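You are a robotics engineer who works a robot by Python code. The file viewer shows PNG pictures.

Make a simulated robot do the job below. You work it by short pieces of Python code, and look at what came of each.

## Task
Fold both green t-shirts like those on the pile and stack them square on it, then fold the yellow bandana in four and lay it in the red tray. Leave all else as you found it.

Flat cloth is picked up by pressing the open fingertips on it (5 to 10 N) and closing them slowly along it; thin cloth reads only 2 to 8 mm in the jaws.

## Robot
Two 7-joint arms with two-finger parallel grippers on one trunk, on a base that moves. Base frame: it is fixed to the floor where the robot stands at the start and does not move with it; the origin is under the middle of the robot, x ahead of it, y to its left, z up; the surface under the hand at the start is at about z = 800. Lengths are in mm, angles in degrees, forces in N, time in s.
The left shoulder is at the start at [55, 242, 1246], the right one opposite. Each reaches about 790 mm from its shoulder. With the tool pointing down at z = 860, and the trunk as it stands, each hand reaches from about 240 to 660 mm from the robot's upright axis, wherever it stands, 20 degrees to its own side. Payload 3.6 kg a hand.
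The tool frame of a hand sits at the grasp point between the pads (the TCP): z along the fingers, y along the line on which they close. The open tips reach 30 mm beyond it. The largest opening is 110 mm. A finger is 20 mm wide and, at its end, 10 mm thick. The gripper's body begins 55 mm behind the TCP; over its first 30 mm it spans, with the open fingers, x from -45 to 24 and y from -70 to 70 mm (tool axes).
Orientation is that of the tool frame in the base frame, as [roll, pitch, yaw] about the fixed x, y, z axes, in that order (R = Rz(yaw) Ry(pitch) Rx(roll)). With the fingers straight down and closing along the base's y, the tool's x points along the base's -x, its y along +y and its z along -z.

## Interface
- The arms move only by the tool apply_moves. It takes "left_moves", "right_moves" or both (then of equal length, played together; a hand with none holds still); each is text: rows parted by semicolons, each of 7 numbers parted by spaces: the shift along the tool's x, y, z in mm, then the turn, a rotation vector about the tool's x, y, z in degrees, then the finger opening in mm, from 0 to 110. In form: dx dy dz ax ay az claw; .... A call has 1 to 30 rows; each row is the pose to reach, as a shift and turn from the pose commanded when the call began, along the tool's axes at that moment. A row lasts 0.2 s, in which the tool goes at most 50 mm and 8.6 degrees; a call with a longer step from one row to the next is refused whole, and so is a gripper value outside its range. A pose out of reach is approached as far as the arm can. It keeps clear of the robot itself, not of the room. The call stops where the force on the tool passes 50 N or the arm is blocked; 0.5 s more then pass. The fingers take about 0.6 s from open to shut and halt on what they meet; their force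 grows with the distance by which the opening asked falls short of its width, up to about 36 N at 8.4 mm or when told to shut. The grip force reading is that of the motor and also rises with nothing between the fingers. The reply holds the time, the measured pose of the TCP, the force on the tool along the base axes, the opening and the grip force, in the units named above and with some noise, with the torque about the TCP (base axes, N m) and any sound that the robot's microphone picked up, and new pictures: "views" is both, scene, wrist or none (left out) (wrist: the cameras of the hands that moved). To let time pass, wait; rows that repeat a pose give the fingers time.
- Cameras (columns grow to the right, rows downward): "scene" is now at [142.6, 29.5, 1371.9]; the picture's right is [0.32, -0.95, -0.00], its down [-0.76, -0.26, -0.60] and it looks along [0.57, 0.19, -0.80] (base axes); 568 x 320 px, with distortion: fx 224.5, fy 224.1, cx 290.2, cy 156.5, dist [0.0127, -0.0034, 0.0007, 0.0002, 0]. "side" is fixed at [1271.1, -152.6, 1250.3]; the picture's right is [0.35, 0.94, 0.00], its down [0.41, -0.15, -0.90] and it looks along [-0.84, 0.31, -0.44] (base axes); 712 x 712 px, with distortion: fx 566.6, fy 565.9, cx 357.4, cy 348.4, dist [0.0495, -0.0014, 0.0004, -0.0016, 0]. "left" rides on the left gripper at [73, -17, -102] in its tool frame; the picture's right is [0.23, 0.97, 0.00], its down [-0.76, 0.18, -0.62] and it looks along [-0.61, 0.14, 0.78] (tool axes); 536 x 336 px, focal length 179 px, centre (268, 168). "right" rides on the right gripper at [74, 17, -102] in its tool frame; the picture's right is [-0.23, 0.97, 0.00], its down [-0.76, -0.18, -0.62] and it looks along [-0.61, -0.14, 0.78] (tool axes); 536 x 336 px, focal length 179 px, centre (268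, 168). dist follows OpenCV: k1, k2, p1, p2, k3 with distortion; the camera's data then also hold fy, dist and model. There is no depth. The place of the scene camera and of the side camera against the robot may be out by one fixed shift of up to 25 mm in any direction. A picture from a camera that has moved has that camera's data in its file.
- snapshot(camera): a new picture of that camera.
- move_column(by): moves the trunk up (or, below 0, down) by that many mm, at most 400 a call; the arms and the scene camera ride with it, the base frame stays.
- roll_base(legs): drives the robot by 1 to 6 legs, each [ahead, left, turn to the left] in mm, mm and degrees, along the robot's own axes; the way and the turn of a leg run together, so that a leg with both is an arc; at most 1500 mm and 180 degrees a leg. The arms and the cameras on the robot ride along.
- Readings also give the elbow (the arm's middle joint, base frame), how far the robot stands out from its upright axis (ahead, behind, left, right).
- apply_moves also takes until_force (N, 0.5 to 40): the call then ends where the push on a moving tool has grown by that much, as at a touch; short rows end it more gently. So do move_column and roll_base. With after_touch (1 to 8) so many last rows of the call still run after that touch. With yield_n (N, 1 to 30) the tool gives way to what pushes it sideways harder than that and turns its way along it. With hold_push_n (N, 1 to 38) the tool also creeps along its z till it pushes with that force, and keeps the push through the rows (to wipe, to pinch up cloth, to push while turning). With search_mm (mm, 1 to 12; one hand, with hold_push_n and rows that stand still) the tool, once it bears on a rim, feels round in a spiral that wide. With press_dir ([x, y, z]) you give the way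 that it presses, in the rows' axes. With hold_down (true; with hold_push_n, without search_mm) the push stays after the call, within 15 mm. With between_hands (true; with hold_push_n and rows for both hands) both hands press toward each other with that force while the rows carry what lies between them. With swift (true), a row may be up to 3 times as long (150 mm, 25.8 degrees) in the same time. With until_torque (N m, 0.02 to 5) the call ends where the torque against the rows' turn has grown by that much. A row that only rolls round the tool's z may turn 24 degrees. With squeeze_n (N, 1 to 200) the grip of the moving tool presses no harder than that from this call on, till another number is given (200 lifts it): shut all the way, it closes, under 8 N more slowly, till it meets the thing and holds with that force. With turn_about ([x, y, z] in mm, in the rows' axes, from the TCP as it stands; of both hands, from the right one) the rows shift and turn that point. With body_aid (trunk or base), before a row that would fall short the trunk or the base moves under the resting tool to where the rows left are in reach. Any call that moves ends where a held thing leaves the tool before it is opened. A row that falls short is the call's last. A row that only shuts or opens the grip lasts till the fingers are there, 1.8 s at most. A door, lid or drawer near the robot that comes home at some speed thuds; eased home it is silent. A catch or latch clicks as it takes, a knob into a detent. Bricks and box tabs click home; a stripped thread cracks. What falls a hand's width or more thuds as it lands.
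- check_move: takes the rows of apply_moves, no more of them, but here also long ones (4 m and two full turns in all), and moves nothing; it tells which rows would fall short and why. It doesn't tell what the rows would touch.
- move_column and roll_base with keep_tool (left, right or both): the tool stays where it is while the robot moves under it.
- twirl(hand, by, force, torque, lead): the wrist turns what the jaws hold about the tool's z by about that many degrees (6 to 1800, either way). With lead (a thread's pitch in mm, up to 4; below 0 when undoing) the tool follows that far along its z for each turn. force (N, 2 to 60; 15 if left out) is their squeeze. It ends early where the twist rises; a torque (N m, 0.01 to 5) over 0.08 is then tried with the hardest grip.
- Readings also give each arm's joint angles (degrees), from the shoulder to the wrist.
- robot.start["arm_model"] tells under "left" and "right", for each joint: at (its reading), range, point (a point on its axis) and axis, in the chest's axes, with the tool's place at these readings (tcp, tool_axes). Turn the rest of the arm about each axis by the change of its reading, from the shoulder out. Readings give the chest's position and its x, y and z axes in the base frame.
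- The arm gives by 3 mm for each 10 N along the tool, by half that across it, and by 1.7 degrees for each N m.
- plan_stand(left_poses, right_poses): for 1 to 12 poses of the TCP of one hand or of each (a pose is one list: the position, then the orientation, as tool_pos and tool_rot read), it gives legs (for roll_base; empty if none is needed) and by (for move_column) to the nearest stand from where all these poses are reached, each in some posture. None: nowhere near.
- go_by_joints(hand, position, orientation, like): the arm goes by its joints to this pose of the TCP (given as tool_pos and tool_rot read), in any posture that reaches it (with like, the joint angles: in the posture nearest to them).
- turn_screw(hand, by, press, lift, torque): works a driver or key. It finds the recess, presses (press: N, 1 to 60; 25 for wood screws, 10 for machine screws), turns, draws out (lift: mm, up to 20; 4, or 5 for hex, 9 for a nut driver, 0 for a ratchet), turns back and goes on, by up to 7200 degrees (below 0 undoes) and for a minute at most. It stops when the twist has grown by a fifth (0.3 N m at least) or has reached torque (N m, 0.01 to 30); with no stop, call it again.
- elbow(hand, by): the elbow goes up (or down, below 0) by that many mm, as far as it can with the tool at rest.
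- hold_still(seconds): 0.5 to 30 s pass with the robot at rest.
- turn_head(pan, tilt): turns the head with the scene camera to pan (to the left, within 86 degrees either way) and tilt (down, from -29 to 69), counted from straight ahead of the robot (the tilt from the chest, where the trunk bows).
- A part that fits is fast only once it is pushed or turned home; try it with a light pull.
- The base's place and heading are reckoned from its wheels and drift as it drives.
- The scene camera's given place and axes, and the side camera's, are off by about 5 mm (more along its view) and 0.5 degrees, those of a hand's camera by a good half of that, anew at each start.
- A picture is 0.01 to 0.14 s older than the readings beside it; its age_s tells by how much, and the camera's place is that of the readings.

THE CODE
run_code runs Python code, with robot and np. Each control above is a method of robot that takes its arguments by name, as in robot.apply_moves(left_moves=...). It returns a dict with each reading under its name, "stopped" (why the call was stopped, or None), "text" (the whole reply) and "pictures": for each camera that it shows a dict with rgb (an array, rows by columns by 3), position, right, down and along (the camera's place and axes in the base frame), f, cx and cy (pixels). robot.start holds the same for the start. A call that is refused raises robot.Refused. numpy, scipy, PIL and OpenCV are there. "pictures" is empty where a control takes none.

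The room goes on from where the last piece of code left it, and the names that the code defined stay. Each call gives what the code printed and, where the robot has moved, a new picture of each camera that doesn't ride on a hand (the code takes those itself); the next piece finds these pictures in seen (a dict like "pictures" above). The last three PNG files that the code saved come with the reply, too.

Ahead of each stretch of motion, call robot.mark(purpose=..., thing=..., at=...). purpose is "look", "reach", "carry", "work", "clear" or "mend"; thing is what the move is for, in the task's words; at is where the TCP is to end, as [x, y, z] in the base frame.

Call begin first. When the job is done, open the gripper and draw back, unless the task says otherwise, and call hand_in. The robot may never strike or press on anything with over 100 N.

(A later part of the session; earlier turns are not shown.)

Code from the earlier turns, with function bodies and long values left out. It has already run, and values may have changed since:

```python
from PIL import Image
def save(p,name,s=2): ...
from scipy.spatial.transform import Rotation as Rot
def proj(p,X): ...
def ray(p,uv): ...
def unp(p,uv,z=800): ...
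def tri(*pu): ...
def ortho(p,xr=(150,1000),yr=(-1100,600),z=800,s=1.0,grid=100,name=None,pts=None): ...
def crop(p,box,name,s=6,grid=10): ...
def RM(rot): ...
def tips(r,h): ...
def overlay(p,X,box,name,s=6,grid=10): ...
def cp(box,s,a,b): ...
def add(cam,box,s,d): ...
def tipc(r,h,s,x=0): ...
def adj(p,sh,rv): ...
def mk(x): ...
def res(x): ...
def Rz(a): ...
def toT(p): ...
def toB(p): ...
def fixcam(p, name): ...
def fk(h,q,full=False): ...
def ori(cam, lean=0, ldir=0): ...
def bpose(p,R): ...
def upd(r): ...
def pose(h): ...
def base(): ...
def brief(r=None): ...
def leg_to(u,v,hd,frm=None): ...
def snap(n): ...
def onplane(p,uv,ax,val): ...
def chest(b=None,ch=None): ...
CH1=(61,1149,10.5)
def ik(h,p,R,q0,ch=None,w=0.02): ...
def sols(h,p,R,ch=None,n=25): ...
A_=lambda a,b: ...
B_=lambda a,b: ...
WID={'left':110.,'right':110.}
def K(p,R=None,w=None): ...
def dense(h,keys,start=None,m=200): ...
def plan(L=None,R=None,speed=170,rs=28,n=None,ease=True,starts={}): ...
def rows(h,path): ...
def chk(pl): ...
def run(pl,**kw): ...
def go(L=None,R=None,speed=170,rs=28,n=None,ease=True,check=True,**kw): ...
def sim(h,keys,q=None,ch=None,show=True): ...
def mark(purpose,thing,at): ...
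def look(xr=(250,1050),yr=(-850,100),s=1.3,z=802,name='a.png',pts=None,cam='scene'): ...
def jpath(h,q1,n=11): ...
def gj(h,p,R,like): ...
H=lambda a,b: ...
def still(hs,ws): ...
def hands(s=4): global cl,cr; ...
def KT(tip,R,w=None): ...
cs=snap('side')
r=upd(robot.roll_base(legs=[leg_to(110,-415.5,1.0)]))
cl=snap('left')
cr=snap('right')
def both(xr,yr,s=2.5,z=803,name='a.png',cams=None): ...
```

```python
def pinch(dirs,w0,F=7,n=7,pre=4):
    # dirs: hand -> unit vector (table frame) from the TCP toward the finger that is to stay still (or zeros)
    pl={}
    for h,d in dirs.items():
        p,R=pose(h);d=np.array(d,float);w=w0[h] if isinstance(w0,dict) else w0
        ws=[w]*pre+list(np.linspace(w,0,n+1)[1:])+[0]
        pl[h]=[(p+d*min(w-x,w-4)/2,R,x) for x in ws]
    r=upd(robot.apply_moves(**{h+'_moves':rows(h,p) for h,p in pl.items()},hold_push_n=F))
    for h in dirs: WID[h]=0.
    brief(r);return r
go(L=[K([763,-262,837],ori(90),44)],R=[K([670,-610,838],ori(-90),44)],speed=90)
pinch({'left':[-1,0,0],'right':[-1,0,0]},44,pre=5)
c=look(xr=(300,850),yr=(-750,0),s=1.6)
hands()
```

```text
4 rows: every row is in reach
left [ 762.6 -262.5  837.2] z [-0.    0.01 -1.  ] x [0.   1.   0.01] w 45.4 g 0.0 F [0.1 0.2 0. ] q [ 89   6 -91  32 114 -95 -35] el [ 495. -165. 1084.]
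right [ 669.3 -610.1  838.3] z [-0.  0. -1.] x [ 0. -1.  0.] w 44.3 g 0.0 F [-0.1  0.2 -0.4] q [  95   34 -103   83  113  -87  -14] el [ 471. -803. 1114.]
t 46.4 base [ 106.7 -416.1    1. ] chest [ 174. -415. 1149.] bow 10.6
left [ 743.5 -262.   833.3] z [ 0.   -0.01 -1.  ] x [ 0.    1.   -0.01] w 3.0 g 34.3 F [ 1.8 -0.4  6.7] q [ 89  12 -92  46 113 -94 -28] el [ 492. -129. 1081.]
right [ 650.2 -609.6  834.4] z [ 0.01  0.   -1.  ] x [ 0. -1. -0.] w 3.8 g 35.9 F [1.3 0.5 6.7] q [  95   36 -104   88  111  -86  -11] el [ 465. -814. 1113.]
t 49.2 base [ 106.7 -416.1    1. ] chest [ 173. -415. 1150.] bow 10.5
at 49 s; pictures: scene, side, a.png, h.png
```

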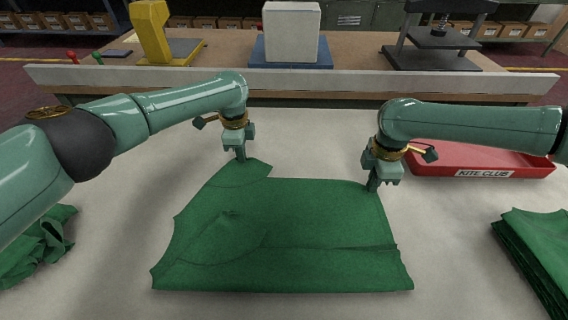

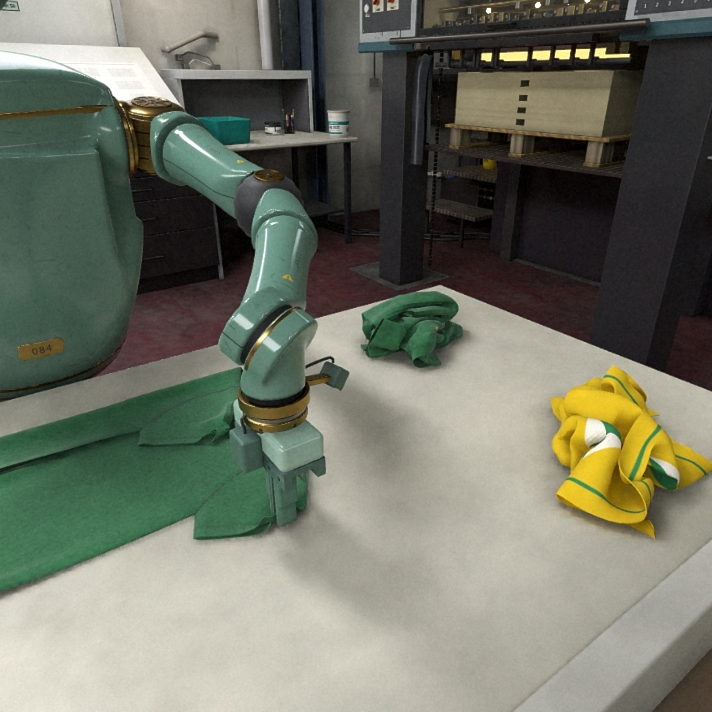

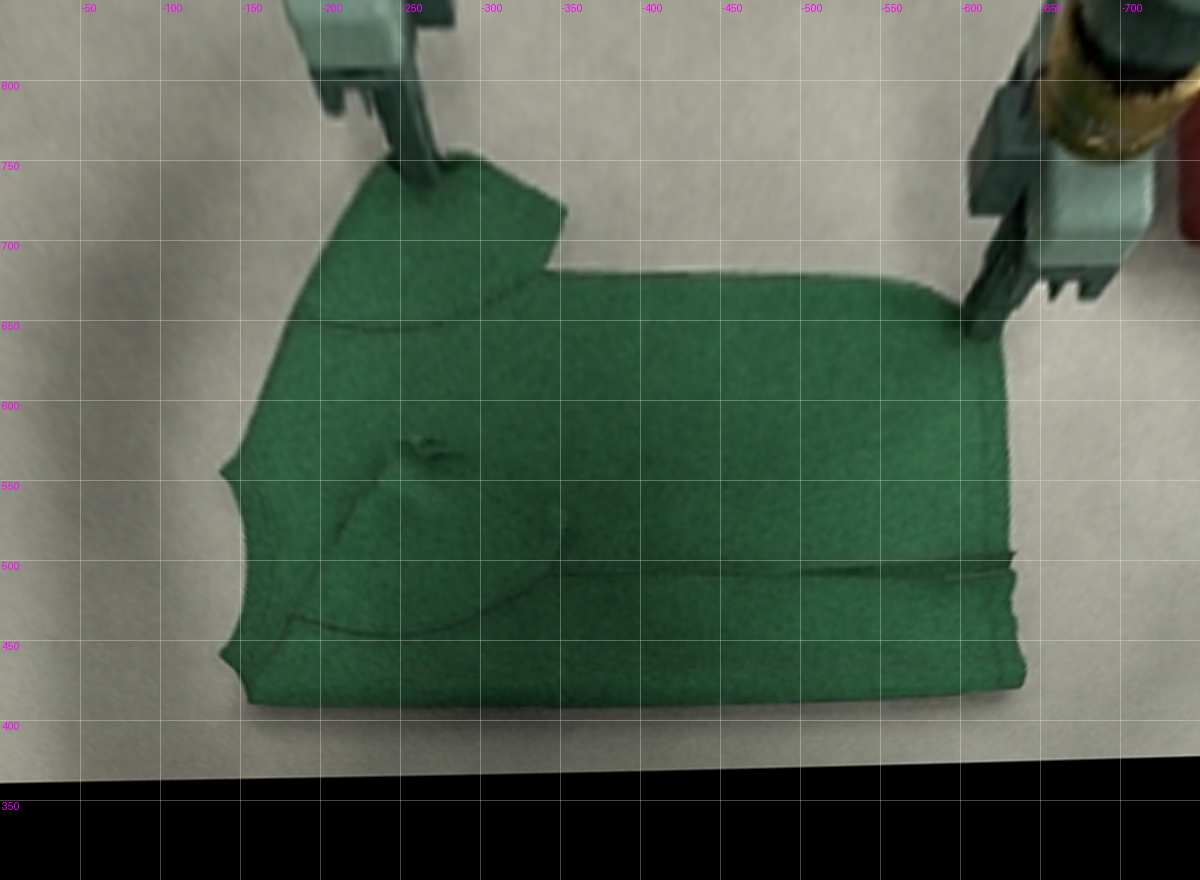

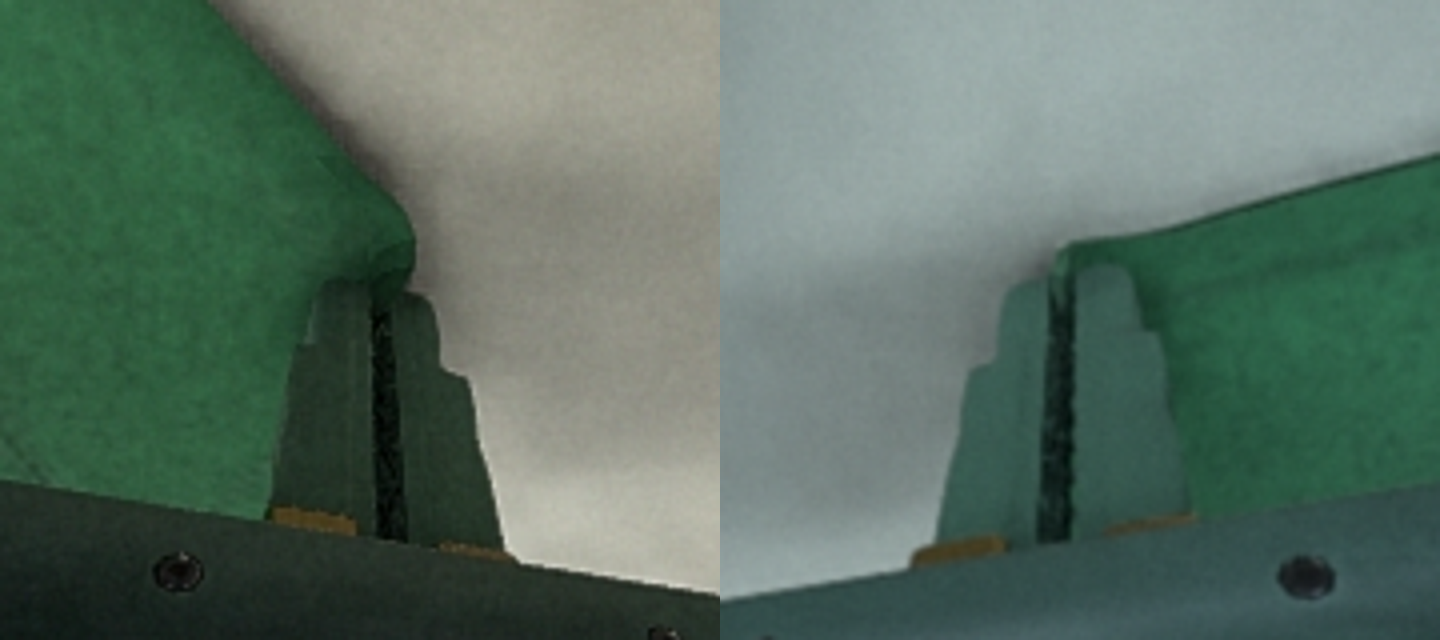

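```python
Lk=[KT([u,-262,z],ori(90,l,0),0) for u,z,l in((738,830,0),(705,875,4),(650,915,8),(600,922,11),(548,900,13),(497,852,15),(470,823,15))]
Rk=[KT([u,-610,z],ori(-90,l,0),0) for u,z,l in((648,814,0),(637,827,5),(620,838,11),(601,841,17),(582,836,23),(564,826,28),(555,818,30))]
mark('work','flat green t-shirt: fold the far side in',Lk[-1][0])
go(L=Lk,R=Rk,speed=130)
c=look(xr=(330,800),yr=(-750,0),s=1.8)
hands()
```

```text
17 rows: every row is in reach
left [ 460.9 -262.1  848.2] z [ 0.25  0.   -0.97] x [-0.01  1.    0.  ] w 3.0 g 34.4 F [ 0.1 -0.2 -0.5] q [  92   42 -109  139   82  -99   42] el [ 433.   18. 1098.]
right [ 538.9 -610.6  841.5] z [ 0.5  -0.   -0.87] x [-0. -1.  0.] w 3.5 g 35.7 F [-0.3  0.3  1. ] q [  90   52 -111  134   60  -90   33] el [ 408. -882. 1096.]
t 52.9 base [ 106.7 -416.1    1. ] chest [ 174. -415. 1150.] bow 10.6
at 53 s; pictures: scene, side, a.png, h.png
```

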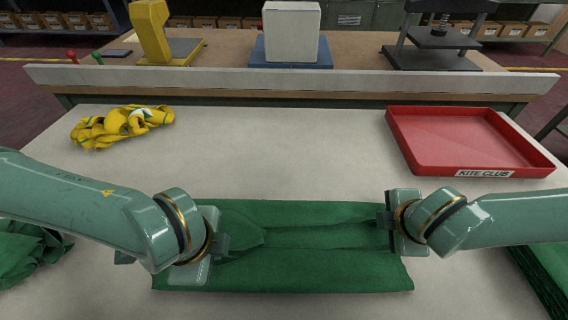

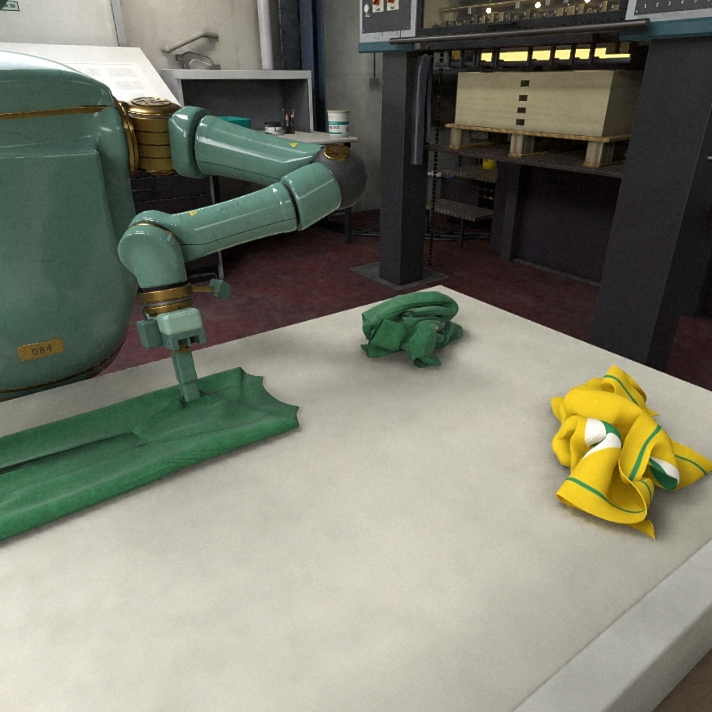

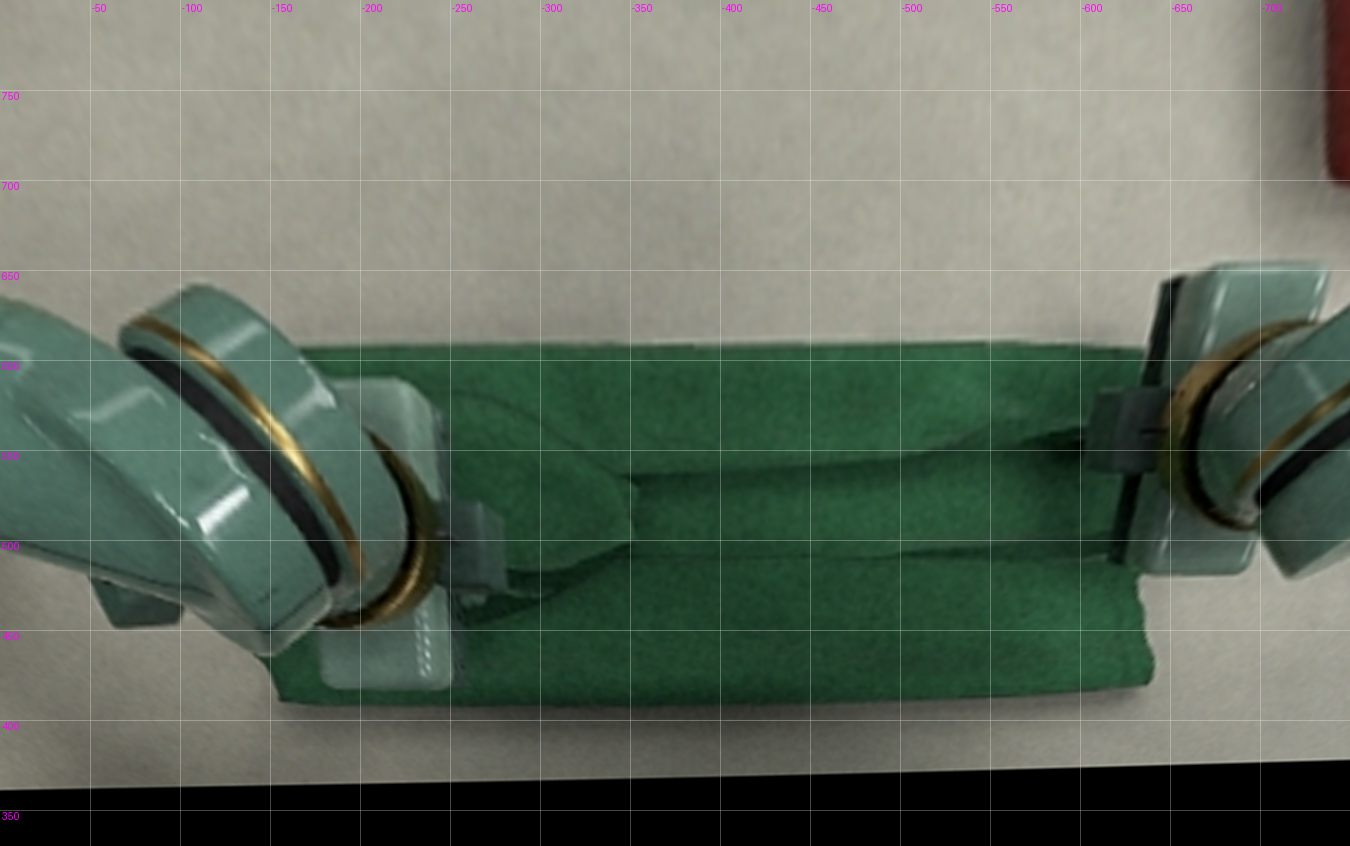

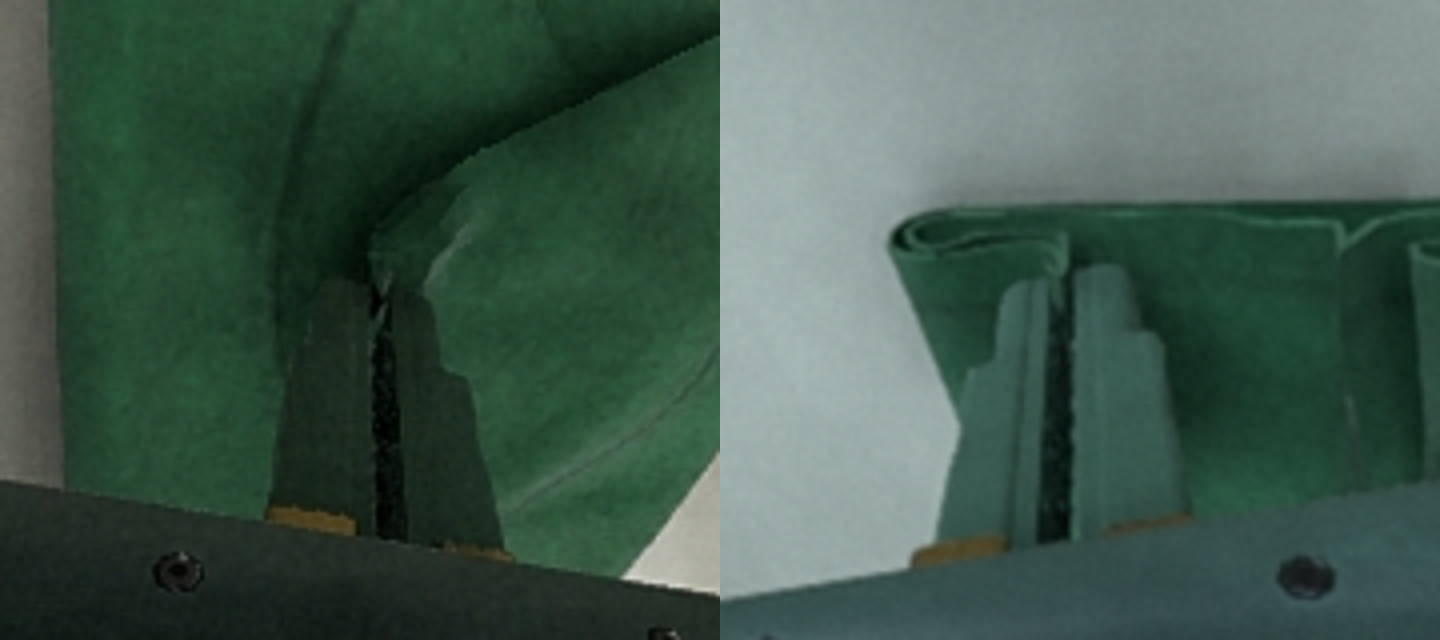

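```python
mark('clear','flat green t-shirt',[470,-262,905])
pl=plan(L=[KT([462,-262,832],ori(90,14,0),30),KT([462,-265,860],ori(88,8,0),40),K([480,-270,915],ori(80),50)],
        R=[KT([547,-610,829],ori(-90,28,0),30),KT([535,-615,855],ori(-92,18,0),40),K([520,-635,910],ori(-100),50)],speed=130)
st_=still(('left','right'),[14,26])
pl={h:st_[h]+[(p,R,max(w,26)) for p,R,w in pl[h]] for h in pl}
chk(pl);run(pl)
c=look(xr=(330,800),yr=(-750,0),s=1.8)
cr=snap('right');save(cr,'b.png')
```

```text
9 rows: every row is in reach
left [ 479.8 -270.4  915.2] z [ 0.01 -0.   -1.  ] x [0.18 0.98 0.  ] w 49.1 g 0.0 F [-0.1  0.1  0.4] q [ 103   41 -101  130  114  -98   18] el [ 440.   13. 1151.]
right [ 520.3 -635.1  908.8] z [-0.  0. -1.] x [-0.17 -0.99 -0.  ] w 50.5 g 0.1 F [ 0.3  0.7 -0.2] q [ 107   55 -107  125  114  -93   19] el [ 402. -892. 1160.]
t 56.3 base [ 106.7 -416.1    1. ] chest [ 173. -415. 1150.] bow 10.5
at 56 s; pictures: scene, side, a.png, b.png
```

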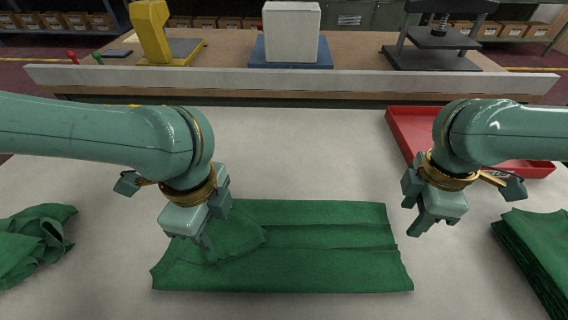

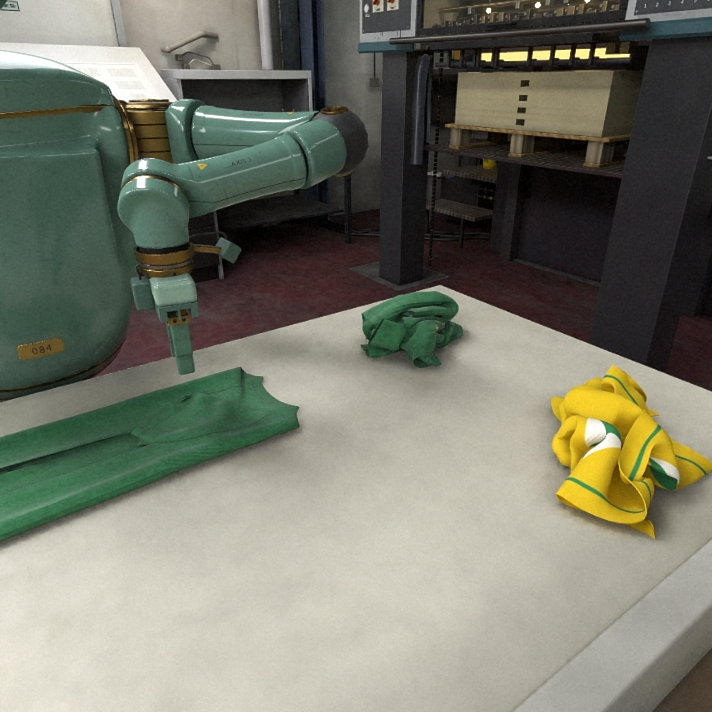

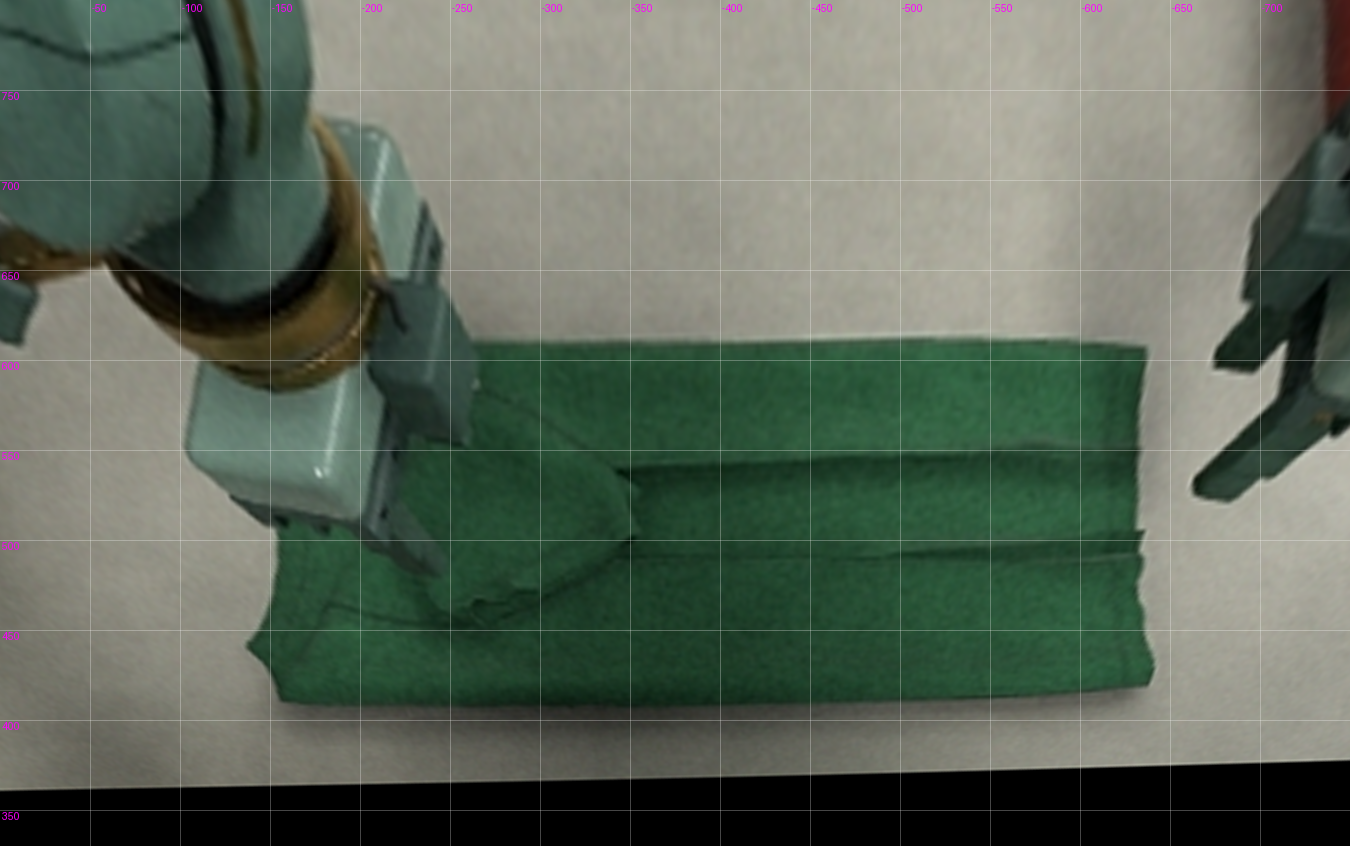

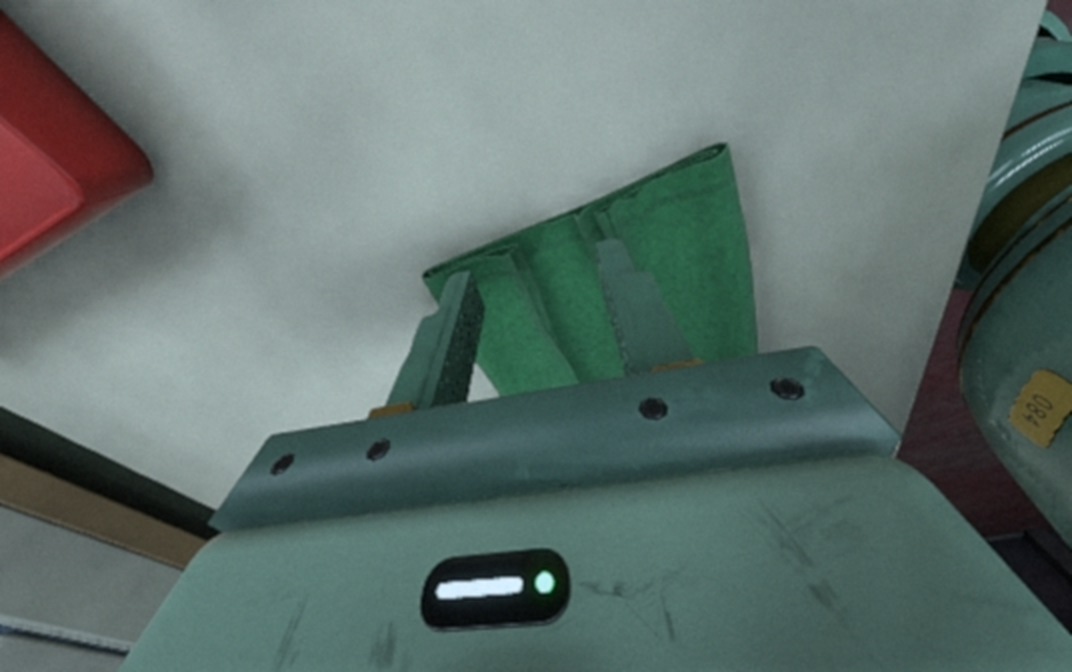

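```python
def ori2(cam,*leans):
    R=ori(cam)
    for lean,ldir in leans:
        d=np.array([np.cos(np.radians(ldir)),np.sin(np.radians(ldir)),0]);ax=np.cross([0,0,-1.],d)
        R=Rot.from_rotvec(ax*np.radians(lean)).as_matrix()@R
    return R
def armpts(h,q,ch):
    P,Q,pts,_=fk(h,q,True);cp_,cR=ch
    chain=[pts[1],pts[3],pts[5],P-60*Q[:,2]]
    o=np.vstack([np.linspace(a,b,8) for a,b in zip(chain[:-1],chain[1:])]);return cp_+o@cR.T
def trial(b,Lk,Rk,CH=CH1,show=False):
    ch=chest(np.array(b,float),CH);qL=np.array([100,40,-100,100,114,-98,-40.]);qR=np.array([100,45,-105,110,114,-93,100.]);worst=0;dmin=1e9;marg=1e9
    for a,bb in zip(Lk,Rk):
        qL,e1,a1,el1=ik('left',a[0],a[1],qL,ch);qR,e2,a2,el2=ik('right',bb[0],bb[1],qR,ch)
        A=armpts('left',qL,ch);B=armpts('right',qR,ch);d=np.linalg.norm(A[:,None]-B[None],axis=2).min()
        worst=max(worst,e1,e2);dmin=min(dmin,d)
        marg=min(marg,144-qL[3],144-qR[3],qL[3]-15,qR[3]-15)
        if show: print(qL.round().astype(int),round(e1),qR.round().astype(int),round(e2),round(d))
    return round(worst,1),round(dmin),round(marg)
def halfkeys(uL,uR,pts,sp=8):
    return ([KT([uL,v,z],ori2(0,(sp,180),(l,-90)),0) for v,z,l in pts],[KT([uR,v,z],ori2(180,(sp,0),(l,-90)),0) for v,z,l in pts])
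Lk,Rk=halfkeys(575,442,[(-625,803,0),(-530,950,5),(-390,1010,15),(-260,940,25),(-175,825,30)],sp=0)
for hd in(0,-15,-30):
    for u in(0,50,100):
        for v in(-420,-340,-260,-180):
            print((u,v,hd),trial((u,v,hd),Lk,Rk),end=' | ')
        print()
```

```text
(0, -420, 0) (np.float64(127.8), 91, 12) | (0, -340, 0) (np.float64(116.0), 92, 20) | (0, -260, 0) (np.float64(169.5), 94, 18) | (0, -180, 0) (np.float64(226.6), 96, 17) | 
(50, -420, 0) (np.float64(122.5), 115, 21) | (50, -340, 0) (np.float64(98.5), 105, 17) | (50, -260, 0) (np.float64(153.8), 104, 15) | (50, -180, 0) (np.float64(212.3), 110, 18) | 
(100, -420, 0) (np.float64(120.7), 123, 11) | (100, -340, 0) (np.float64(84.6), 117, 6) | (100, -260, 0) (np.float64(141.5), 111, 4) | (100, -180, 0) (np.float64(201.0), 120, 8) | 
(0, -420, -15) (np.float64(192.8), 95, -2) | (0, -340, -15) (np.float64(138.1), 108, 7) | (0, -260, -15) (np.float64(102.2), 104, 5) | (0, -180, -15) (np.float64(155.9), 114, 12) | 
(50, -420, -15) (np.float64(185.5), 121, 27) | (50, -340, -15) (np.float64(129.8), 118, 14) | (50, -260, -15) (np.float64(85.5), 115, 12) | (50, -180, -15) (np.float64(141.1), 121, 19) | 
(100, -420, -15) (np.float64(181.0), 130, 21) | (100, -340, -15) (np.float64(124.5), 125, 21) | (100, -260, -15) (np.float64(72.6), 127, 19) | (100, -180, -15) (np.float64(129.9), 127, 21) | 
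(0, -420, -30) (np.float64(250.8), 125, 34) | (0, -340, -30) (np.float64(198.3), 103, -4) | (0, -260, -30) (np.float64(146.2), 109, -4) | (0, -180, -30) (np.float64(137.4), 74, -12) | 
(50, -420, -30) (np.float64(239.4), 133, 23) | (50, -340, -30) (np.float64(186.6), 126, 20) | (50, -260, -30) (np.float64(186.2), 60, -12) | (50, -180, -30) (np.float64(79.6), 114, 0) | 
(100, -420, -30) (np.float64(228.2), 133, 12) | (100, -340, -30) (np.float64(176.8), 133, 9) | (100, -260, -30) (np.float64(120.9), 122, 4) | (100, -180, -30) (np.float64(65.5), 129, 9) |
at 56 s; pictures: none, as the robot has not moved
```

```python
Lk,Rk=halfkeys(575,442,[(-625,860,0),(-625,803,0),(-560,890,5),(-490,930,12)],sp=7)
for b in((40,-560,0),(70,-560,0),(70,-520,0),(70,-520,-10),(70,-480,-15)): print(b,trial(b,Lk,Rk,show=True))
Lk,Rk=halfkeys(575,442,[(-260,930,12),(-210,880,22),(-175,825,28),(-390,860,0),(-390,810,-10),(-300,1000,-5)],sp=7)
for b in((70,-300,0),(70,-260,0),(70,-250,-10)): print(b,trial(b,Lk,Rk,show=True))
```

```text
[  92  -10  -89   46  123 -109  -89] 0 [ 102   25 -105  120  105  -93  125] 0 145
[  86  -13  -91   39  117 -103  -96] 0 [  94   24 -108  117   95  -90  124] 0 139
[  95    7  -88   67  127 -107  -87] 0 [ 108    9 -104  109  116  -98  130] 0 152
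[  96   23  -84   80  132 -107  -91] 0 [ 114   -9 -103   91  132 -107  130] 0 144
(40, -560, 0) (np.float64(0.0), 139, 24)
[  92   -5  -90   59  124 -108  -81] 0 [ 102   24 -106  126  104  -94  132] 0 155
[  86   -7  -92   55  117 -102  -86] 0 [  94   23 -109  122   93  -91  131] 0 155
[  95   11  -89   77  126 -106  -81] 0 [ 108    8 -104  115  116  -98  136] 0 155
[  96   27  -83   89  131 -105  -85] 0 [ 115   -9 -102   96  132 -106  136] 0 155
(70, -560, 0) (np.float64(0.0), 155, 18)
[  92  -15  -90   47  123 -109  -83] 0 [ 102   33 -106  130  102  -94  128] 0 155
[  86  -17  -92   41  117 -102  -90] 0 [  93   32 -109  126   91  -92  127] 0 151
[  95    4  -89   70  126 -105  -81] 0 [ 109   15 -105  121  115  -98  135] 0 155
[  96   20  -84   85  130 -104  -83] 0 [ 116   -2 -103  105  131 -105  136] 0 155
(70, -520, 0) (np.float64(0.0), 151, 14)
[  93    4  -91   68  124 -106  -73] 0 [ 101   21 -104  121  104  -93  120] 0 155
[  87    3  -93   63  117 -100  -78] 0 [  93   20 -107  117   94  -91  119] 0 155
[  95   20  -89   86  125 -103  -73] 0 [ 108    4 -103  111  115  -98  127] 0 155
[  96   37  -84   98  129 -102  -78] 0 [ 115  -13 -101   95  130 -106  128] 0 155
(70, -520, -10) (np.float64(0.0), 155, 23)
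[  93    4  -91   66  124 -105  -70] 0 [ 100   22 -103  119  104  -93  112] 0 155
[ 87   3 -93  62 117 -99 -76] 0 [  93   22 -106  116   94  -90  110] 0 155
[  96   21  -90   86  125 -102  -69] 0 [ 107    6 -103  112  114  -97  120] 0 155
[  96   38  -85  100  128 -100  -73] 0 [ 115  -11 -102   98  129 -104  124] 0 155
(70, -480, -15) (np.float64(0.0), 155, 25)
[  96   22  -84   86  130 -105  -84] 0 [ 119   -5 -106  103  132  -99  133] 0 155
[ 84  34 -78  91 123 -95 -99] 0 [ 110  -22 -110   81  136 -111  134] 0 142
[  74   39  -74   89  120  -87 -113] 0 [  75  -22  -90   71  127 -158  159] 27 152
[  92  -11  -90   52  124 -108  -82] 0 [  59   25  -62  129  123 -157  152] 0 155
[  86  -22  -90   34  116 -114  -85] 4 [  35   24  -45  129   96 -145  122] 0 147
[ 110    4  -91   69  147 -125  -69] 0 [  92   13  -68  119  137 -139  156] 0 155
(70, -300, 0) (np.float64(27.2), 142, 15)
[  96   15  -84   82  129 -104  -82] 0 [ 120    2 -107  110  130  -98  133] 0 155
[ 84  28 -78  89 121 -94 -95] 0 [ 114  -16 -113   91  134 -104  133] 0 150
[  74   34  -74   88  118  -87 -109] 0 [  85  -22 -100   72  129 -143  150] 0 133
[  90  -22  -86   36  120 -111  -87] 0 [  68   37  -71  133  111 -133  135] 0 148
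[  86  -22  -90   38  114 -112  -82] 26 [  51   43  -62  131   91 -114  113] 0 141
[ 109   -4  -89   61  147 -127  -69] 0 [ 101   23  -76  125  133 -121  143] 0 155
(70, -260, 0) (np.float64(26.3), 133, 11)
[  97   30  -85   94  128 -101  -76] 0 [ 118   -7 -104  102  129 -101  126] 0 155
[ 84  43 -80 101 120 -88 -91] 0 [ 103  -22 -104   83  131 -122  135] 0 155
[  74   50  -77   99  116  -78 -107] 0 [  73  -22  -90   77  126 -163  157] 33 164
[  94   -4  -93   58  125 -105  -76] 0 [  56   21  -58  124  124 -163  142] 0 155
[  89  -16  -97   37  124 -111  -80] 0 [  30   11  -35  123  103 -163  115] 0 155
[ 113   11  -96   76  149 -119  -65] 0 [  87    9  -64  117  140 -148  151] 0 155
(70, -250, -10) (np.float64(32.7), 155, 20)
at 56 s; pictures: none, as the robot has not moved
```

```python
mark('reach','green t-shirt, hem corners',[575,-621,875])
r=upd(robot.roll_base(legs=[leg_to(72,-555,0)]));brief(r)
RL=ori2(0,(7,180),(4,90));RR=ori2(180,(7,0),(4,90))
go(L=[KT([540,-520,880],ori2(40,(4,180)),46),KT([575,-621,848],RL,46)],R=[KT([455,-700,875],ori2(-140,(4,0)),46),KT([442,-621,848],RR,46)],rs=36)
cl=snap('left');cr=snap('right')
both(((480,680),(360,560)),((-720,-520),(-720,-520)),s=3.5,z=806)
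```

```text
left [ 448.1 -416.3  914.9] z [ 0.01 -0.   -1.  ] x [0.2  0.98 0.  ] w 49.1 g 0.1 F [-0.1  0.9 -0.1] q [ 103   41 -101  130  114  -98   18] el [ 415. -133. 1151.]
right [ 479.6 -781.4  909.3] z [-0.  0. -1.] x [-0.19 -0.98 -0.  ] w 50.5 g 0.0 F [0.1 0.5 0. ] q [ 107   55 -107  125  114  -93   19] el [  354. -1037.  1160.]
t 57.9 base [  75.6 -555.    -0.4] chest [ 138. -553. 1150.] bow 10.5
13 rows: every row is in reach
left [ 578.4 -624.   877.4] z [-0.12  0.07 -0.99] x [ 0.99  0.01 -0.12] w 46.2 g 0.0 F [0.1 0.2 0. ] q [  88   -8  -87   57  120 -115  -76] el [ 457. -388. 1085.]
right [ 437.9 -624.6  877.3] z [ 0.13  0.07 -0.99] x [-0.99  0.01 -0.13] w 47.5 g 0.1 F [-0.2  0.5 -0.3] q [ 106   26 -113  128   96  -82  130] el [ 446. -909. 1164.]
t 61.1 base [  75.6 -555.1   -0.4] chest [ 138. -554. 1150.] bow 10.5
at 61 s; pictures: scene, side, a.png
```

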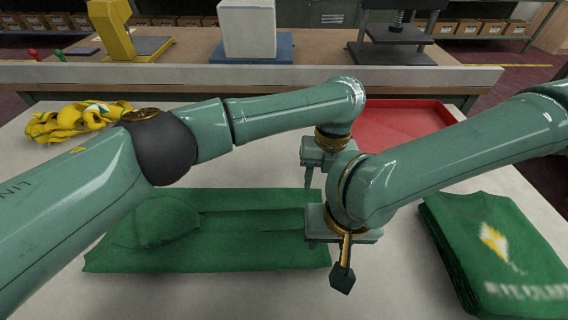

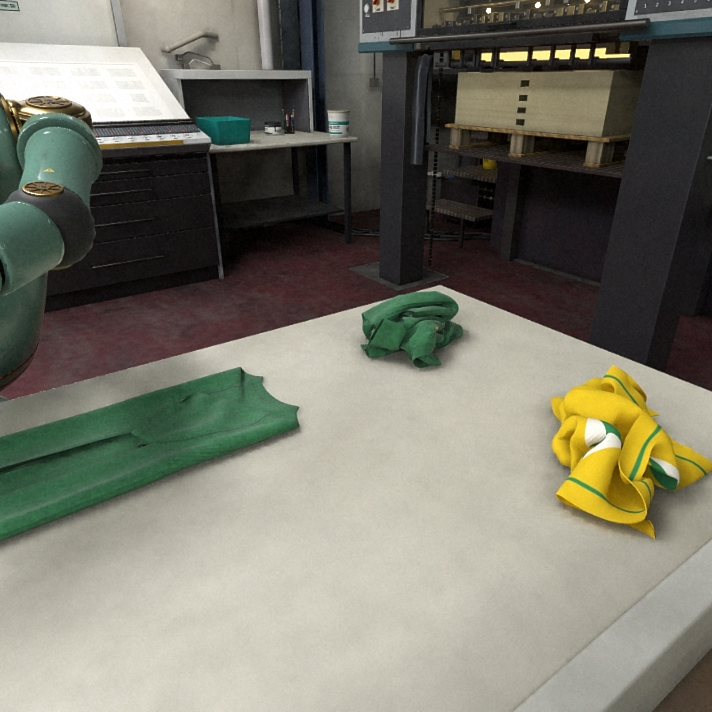

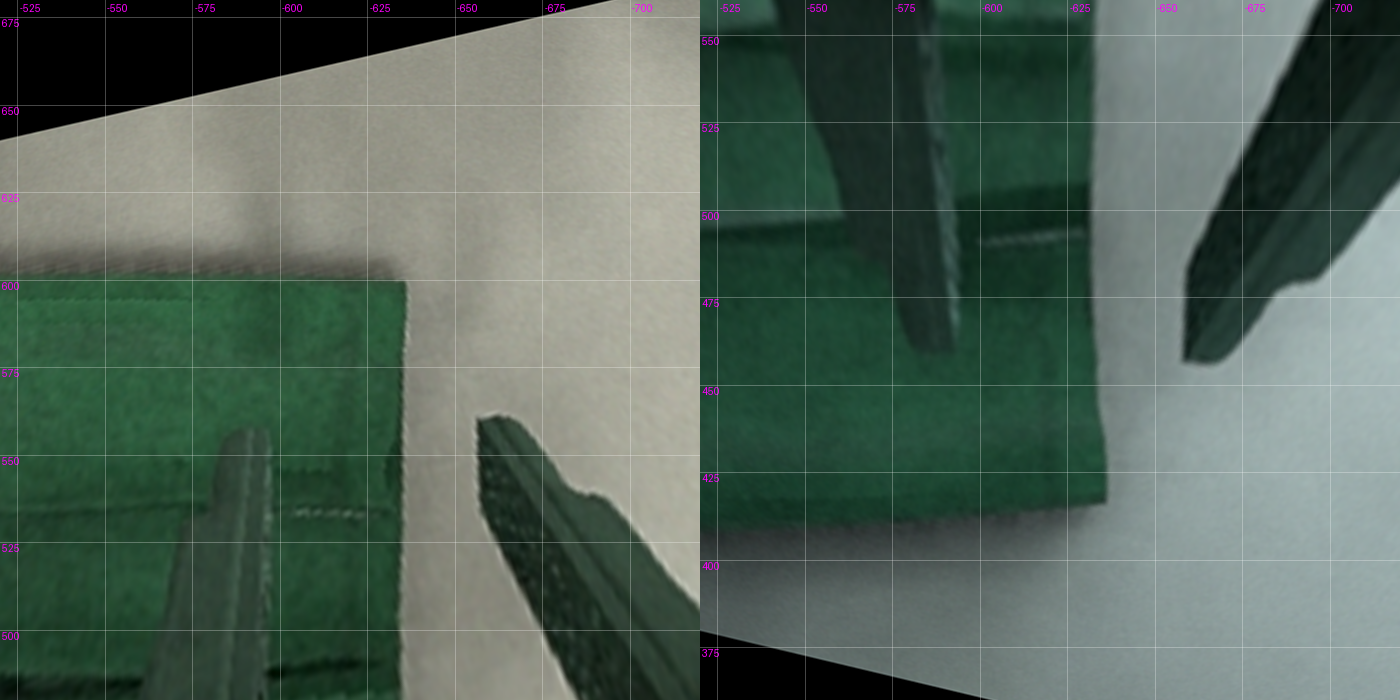

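```python
go(L=[KT([573,-626,813],RL,46)],R=[KT([444,-624,813],RR,46)],speed=80)
pinch({'left':[0,1,0],'right':[0,1,0]},46,pre=5)
hands()
```

```text
3 rows: every row is in reach
left [ 576.2 -628.3  842.8] z [-0.12  0.07 -0.99] x [ 0.99  0.01 -0.12] w 46.2 g 0.1 F [-0.1 -0.1 -0.1] q [  84  -10  -87   54  115 -112  -79] el [ 450. -396. 1065.]
right [ 439.8 -625.6  842.8] z [ 0.12  0.06 -0.99] x [-0.99  0.01 -0.12] w 47.5 g 0.1 F [-0.1  0.2  0.1] q [ 101   25 -115  126   90  -80  129] el [ 449. -904. 1138.]
t 62.2 base [  75.6 -555.1   -0.4] chest [ 138. -554. 1150.] bow 10.5
left [ 575.3 -607.4  834.3] z [-0.12  0.07 -0.99] x [ 0.99  0.01 -0.12] w 7.8 g 6.0 F [-1.9 -0.2  7.8] q [  83   -5  -88   59  114 -111  -79] el [ 453. -372. 1057.]
right [ 441.  -604.8  835.8] z [ 0.12  0.07 -0.99] x [-0.99  0.01 -0.12] w 8.1 g 4.5 F [ 1.  -0.9  5.9] q [ 100   21 -114  122   90  -80  130] el [ 455. -884. 1131.]
t 65.1 base [  75.6 -555.1   -0.4] chest [ 137. -555. 1150.] bow 10.5
at 65 s; pictures: scene, side, h.png
```

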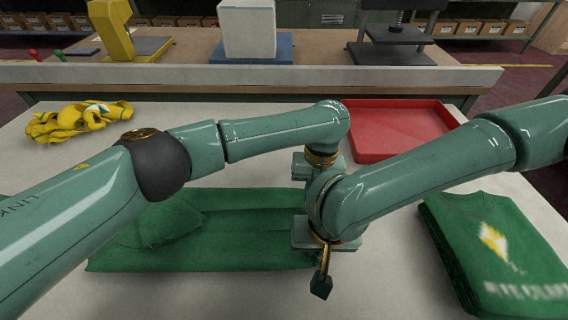

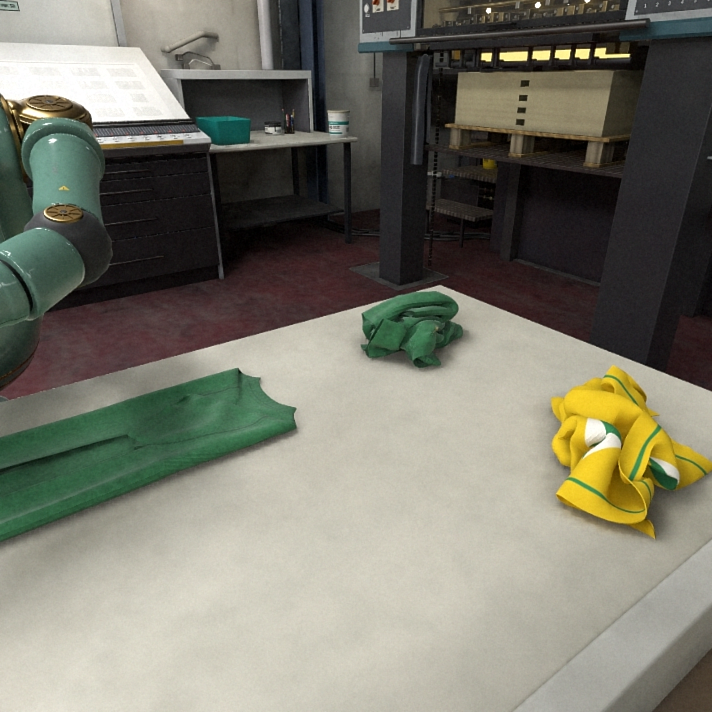

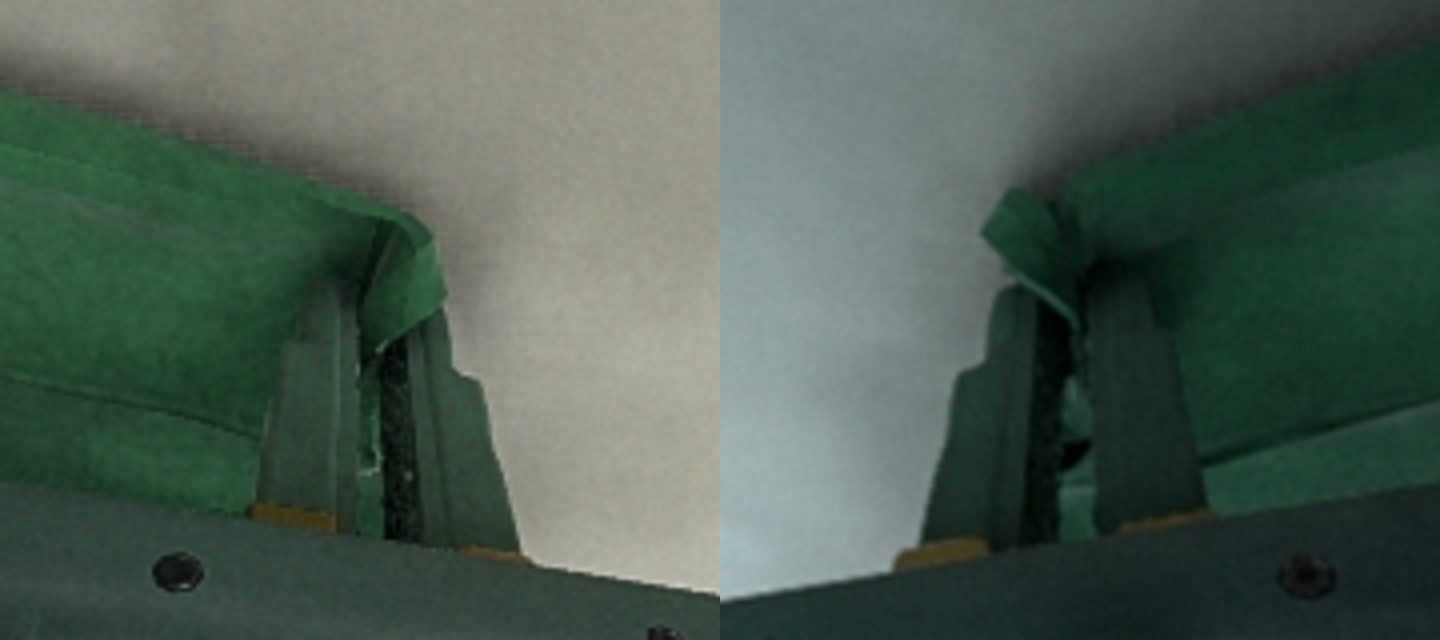

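```python
c=look(xr=(330,800),yr=(-750,0),s=1.8);brief()
```

```text
left [ 575.3 -607.4  834.3] z [-0.12  0.07 -0.99] x [ 0.99  0.01 -0.12] w 7.8 g 6.0 F [-1.9 -0.2  7.8] q [  83   -5  -88   59  114 -111  -79] el [ 453. -372. 1057.]
right [ 441.  -604.8  835.8] z [ 0.12  0.07 -0.99] x [-0.99  0.01 -0.12] w 8.1 g 4.5 F [ 1.  -0.9  5.9] q [ 100   21 -114  122   90  -80  130] el [ 455. -884. 1131.]
t 65.1 base [  75.6 -555.1   -0.4] chest [ 137. -555. 1150.] bow 10.5
at 65 s; pictures: a.png
```

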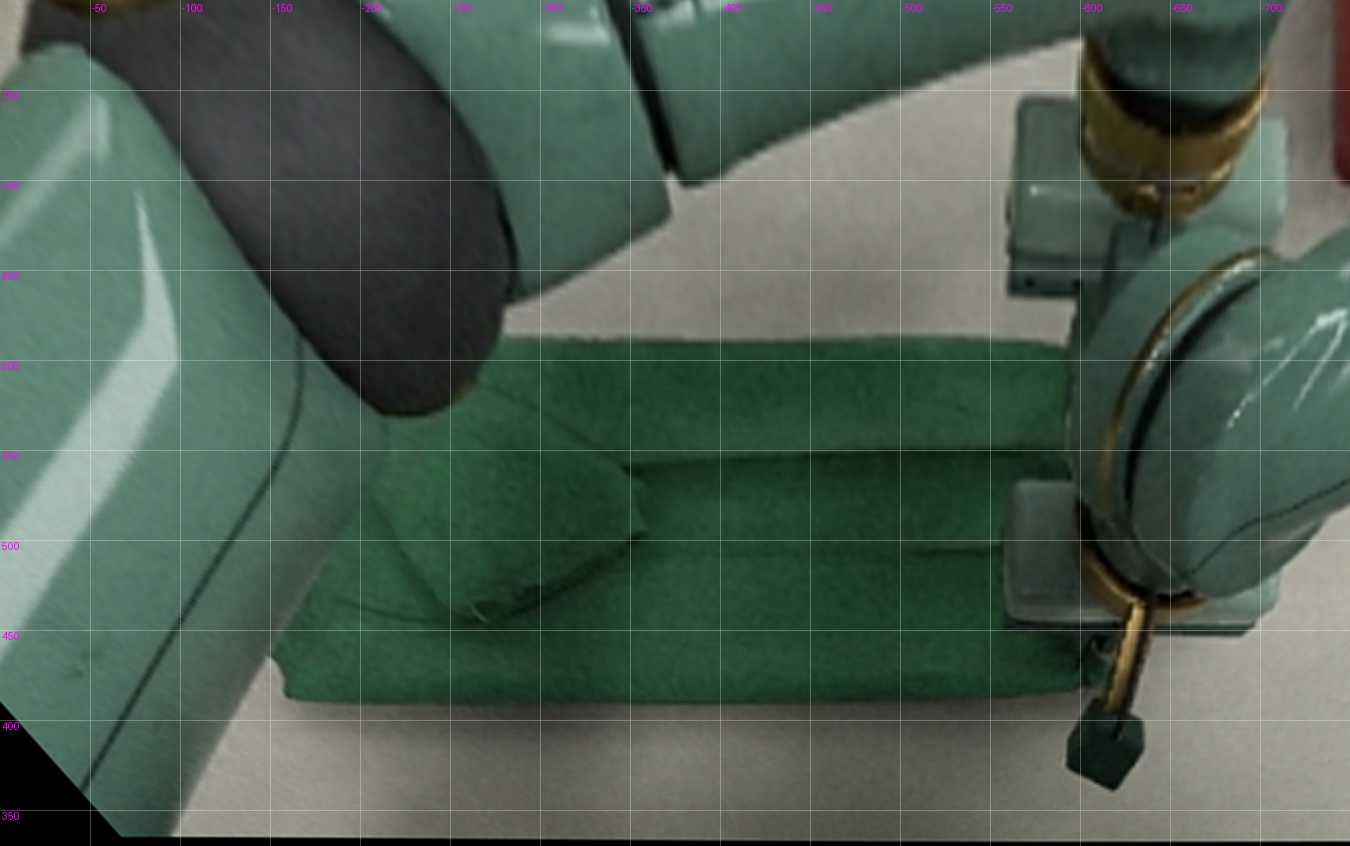

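```python
Lk,Rk=halfkeys(572,444,[(-598,828,-3),(-572,875,0),(-535,912,5),(-500,925,9)],sp=7)
mark('work','green t-shirt: fold the hem up to the shoulders',[575,-185,850])
go(L=Lk,R=Rk,speed=130)
hands()
```

```text
8 rows: every row is in reach
left [ 574.9 -493.7  950.9] z [-0.12 -0.16 -0.98] x [ 0.99 -0.02 -0.12] w 4.3 g 35.9 F [-0.2  0.1 -0.2] q [  90   24  -77   90  128 -114  -76] el [ 453. -216. 1100.]
right [ 441.3 -494.3  952. ] z [ 0.11 -0.15 -0.98] x [-0.99 -0.01 -0.11] w 3.8 g 31.9 F [ 0.4 -0.   0.1] q [ 119   -6 -107  102  129  -94  132] el [ 449. -736. 1237.]
t 67.7 base [  75.6 -555.1   -0.4] chest [ 138. -554. 1150.] bow 10.5
at 68 s; pictures: scene, side, h.png
```

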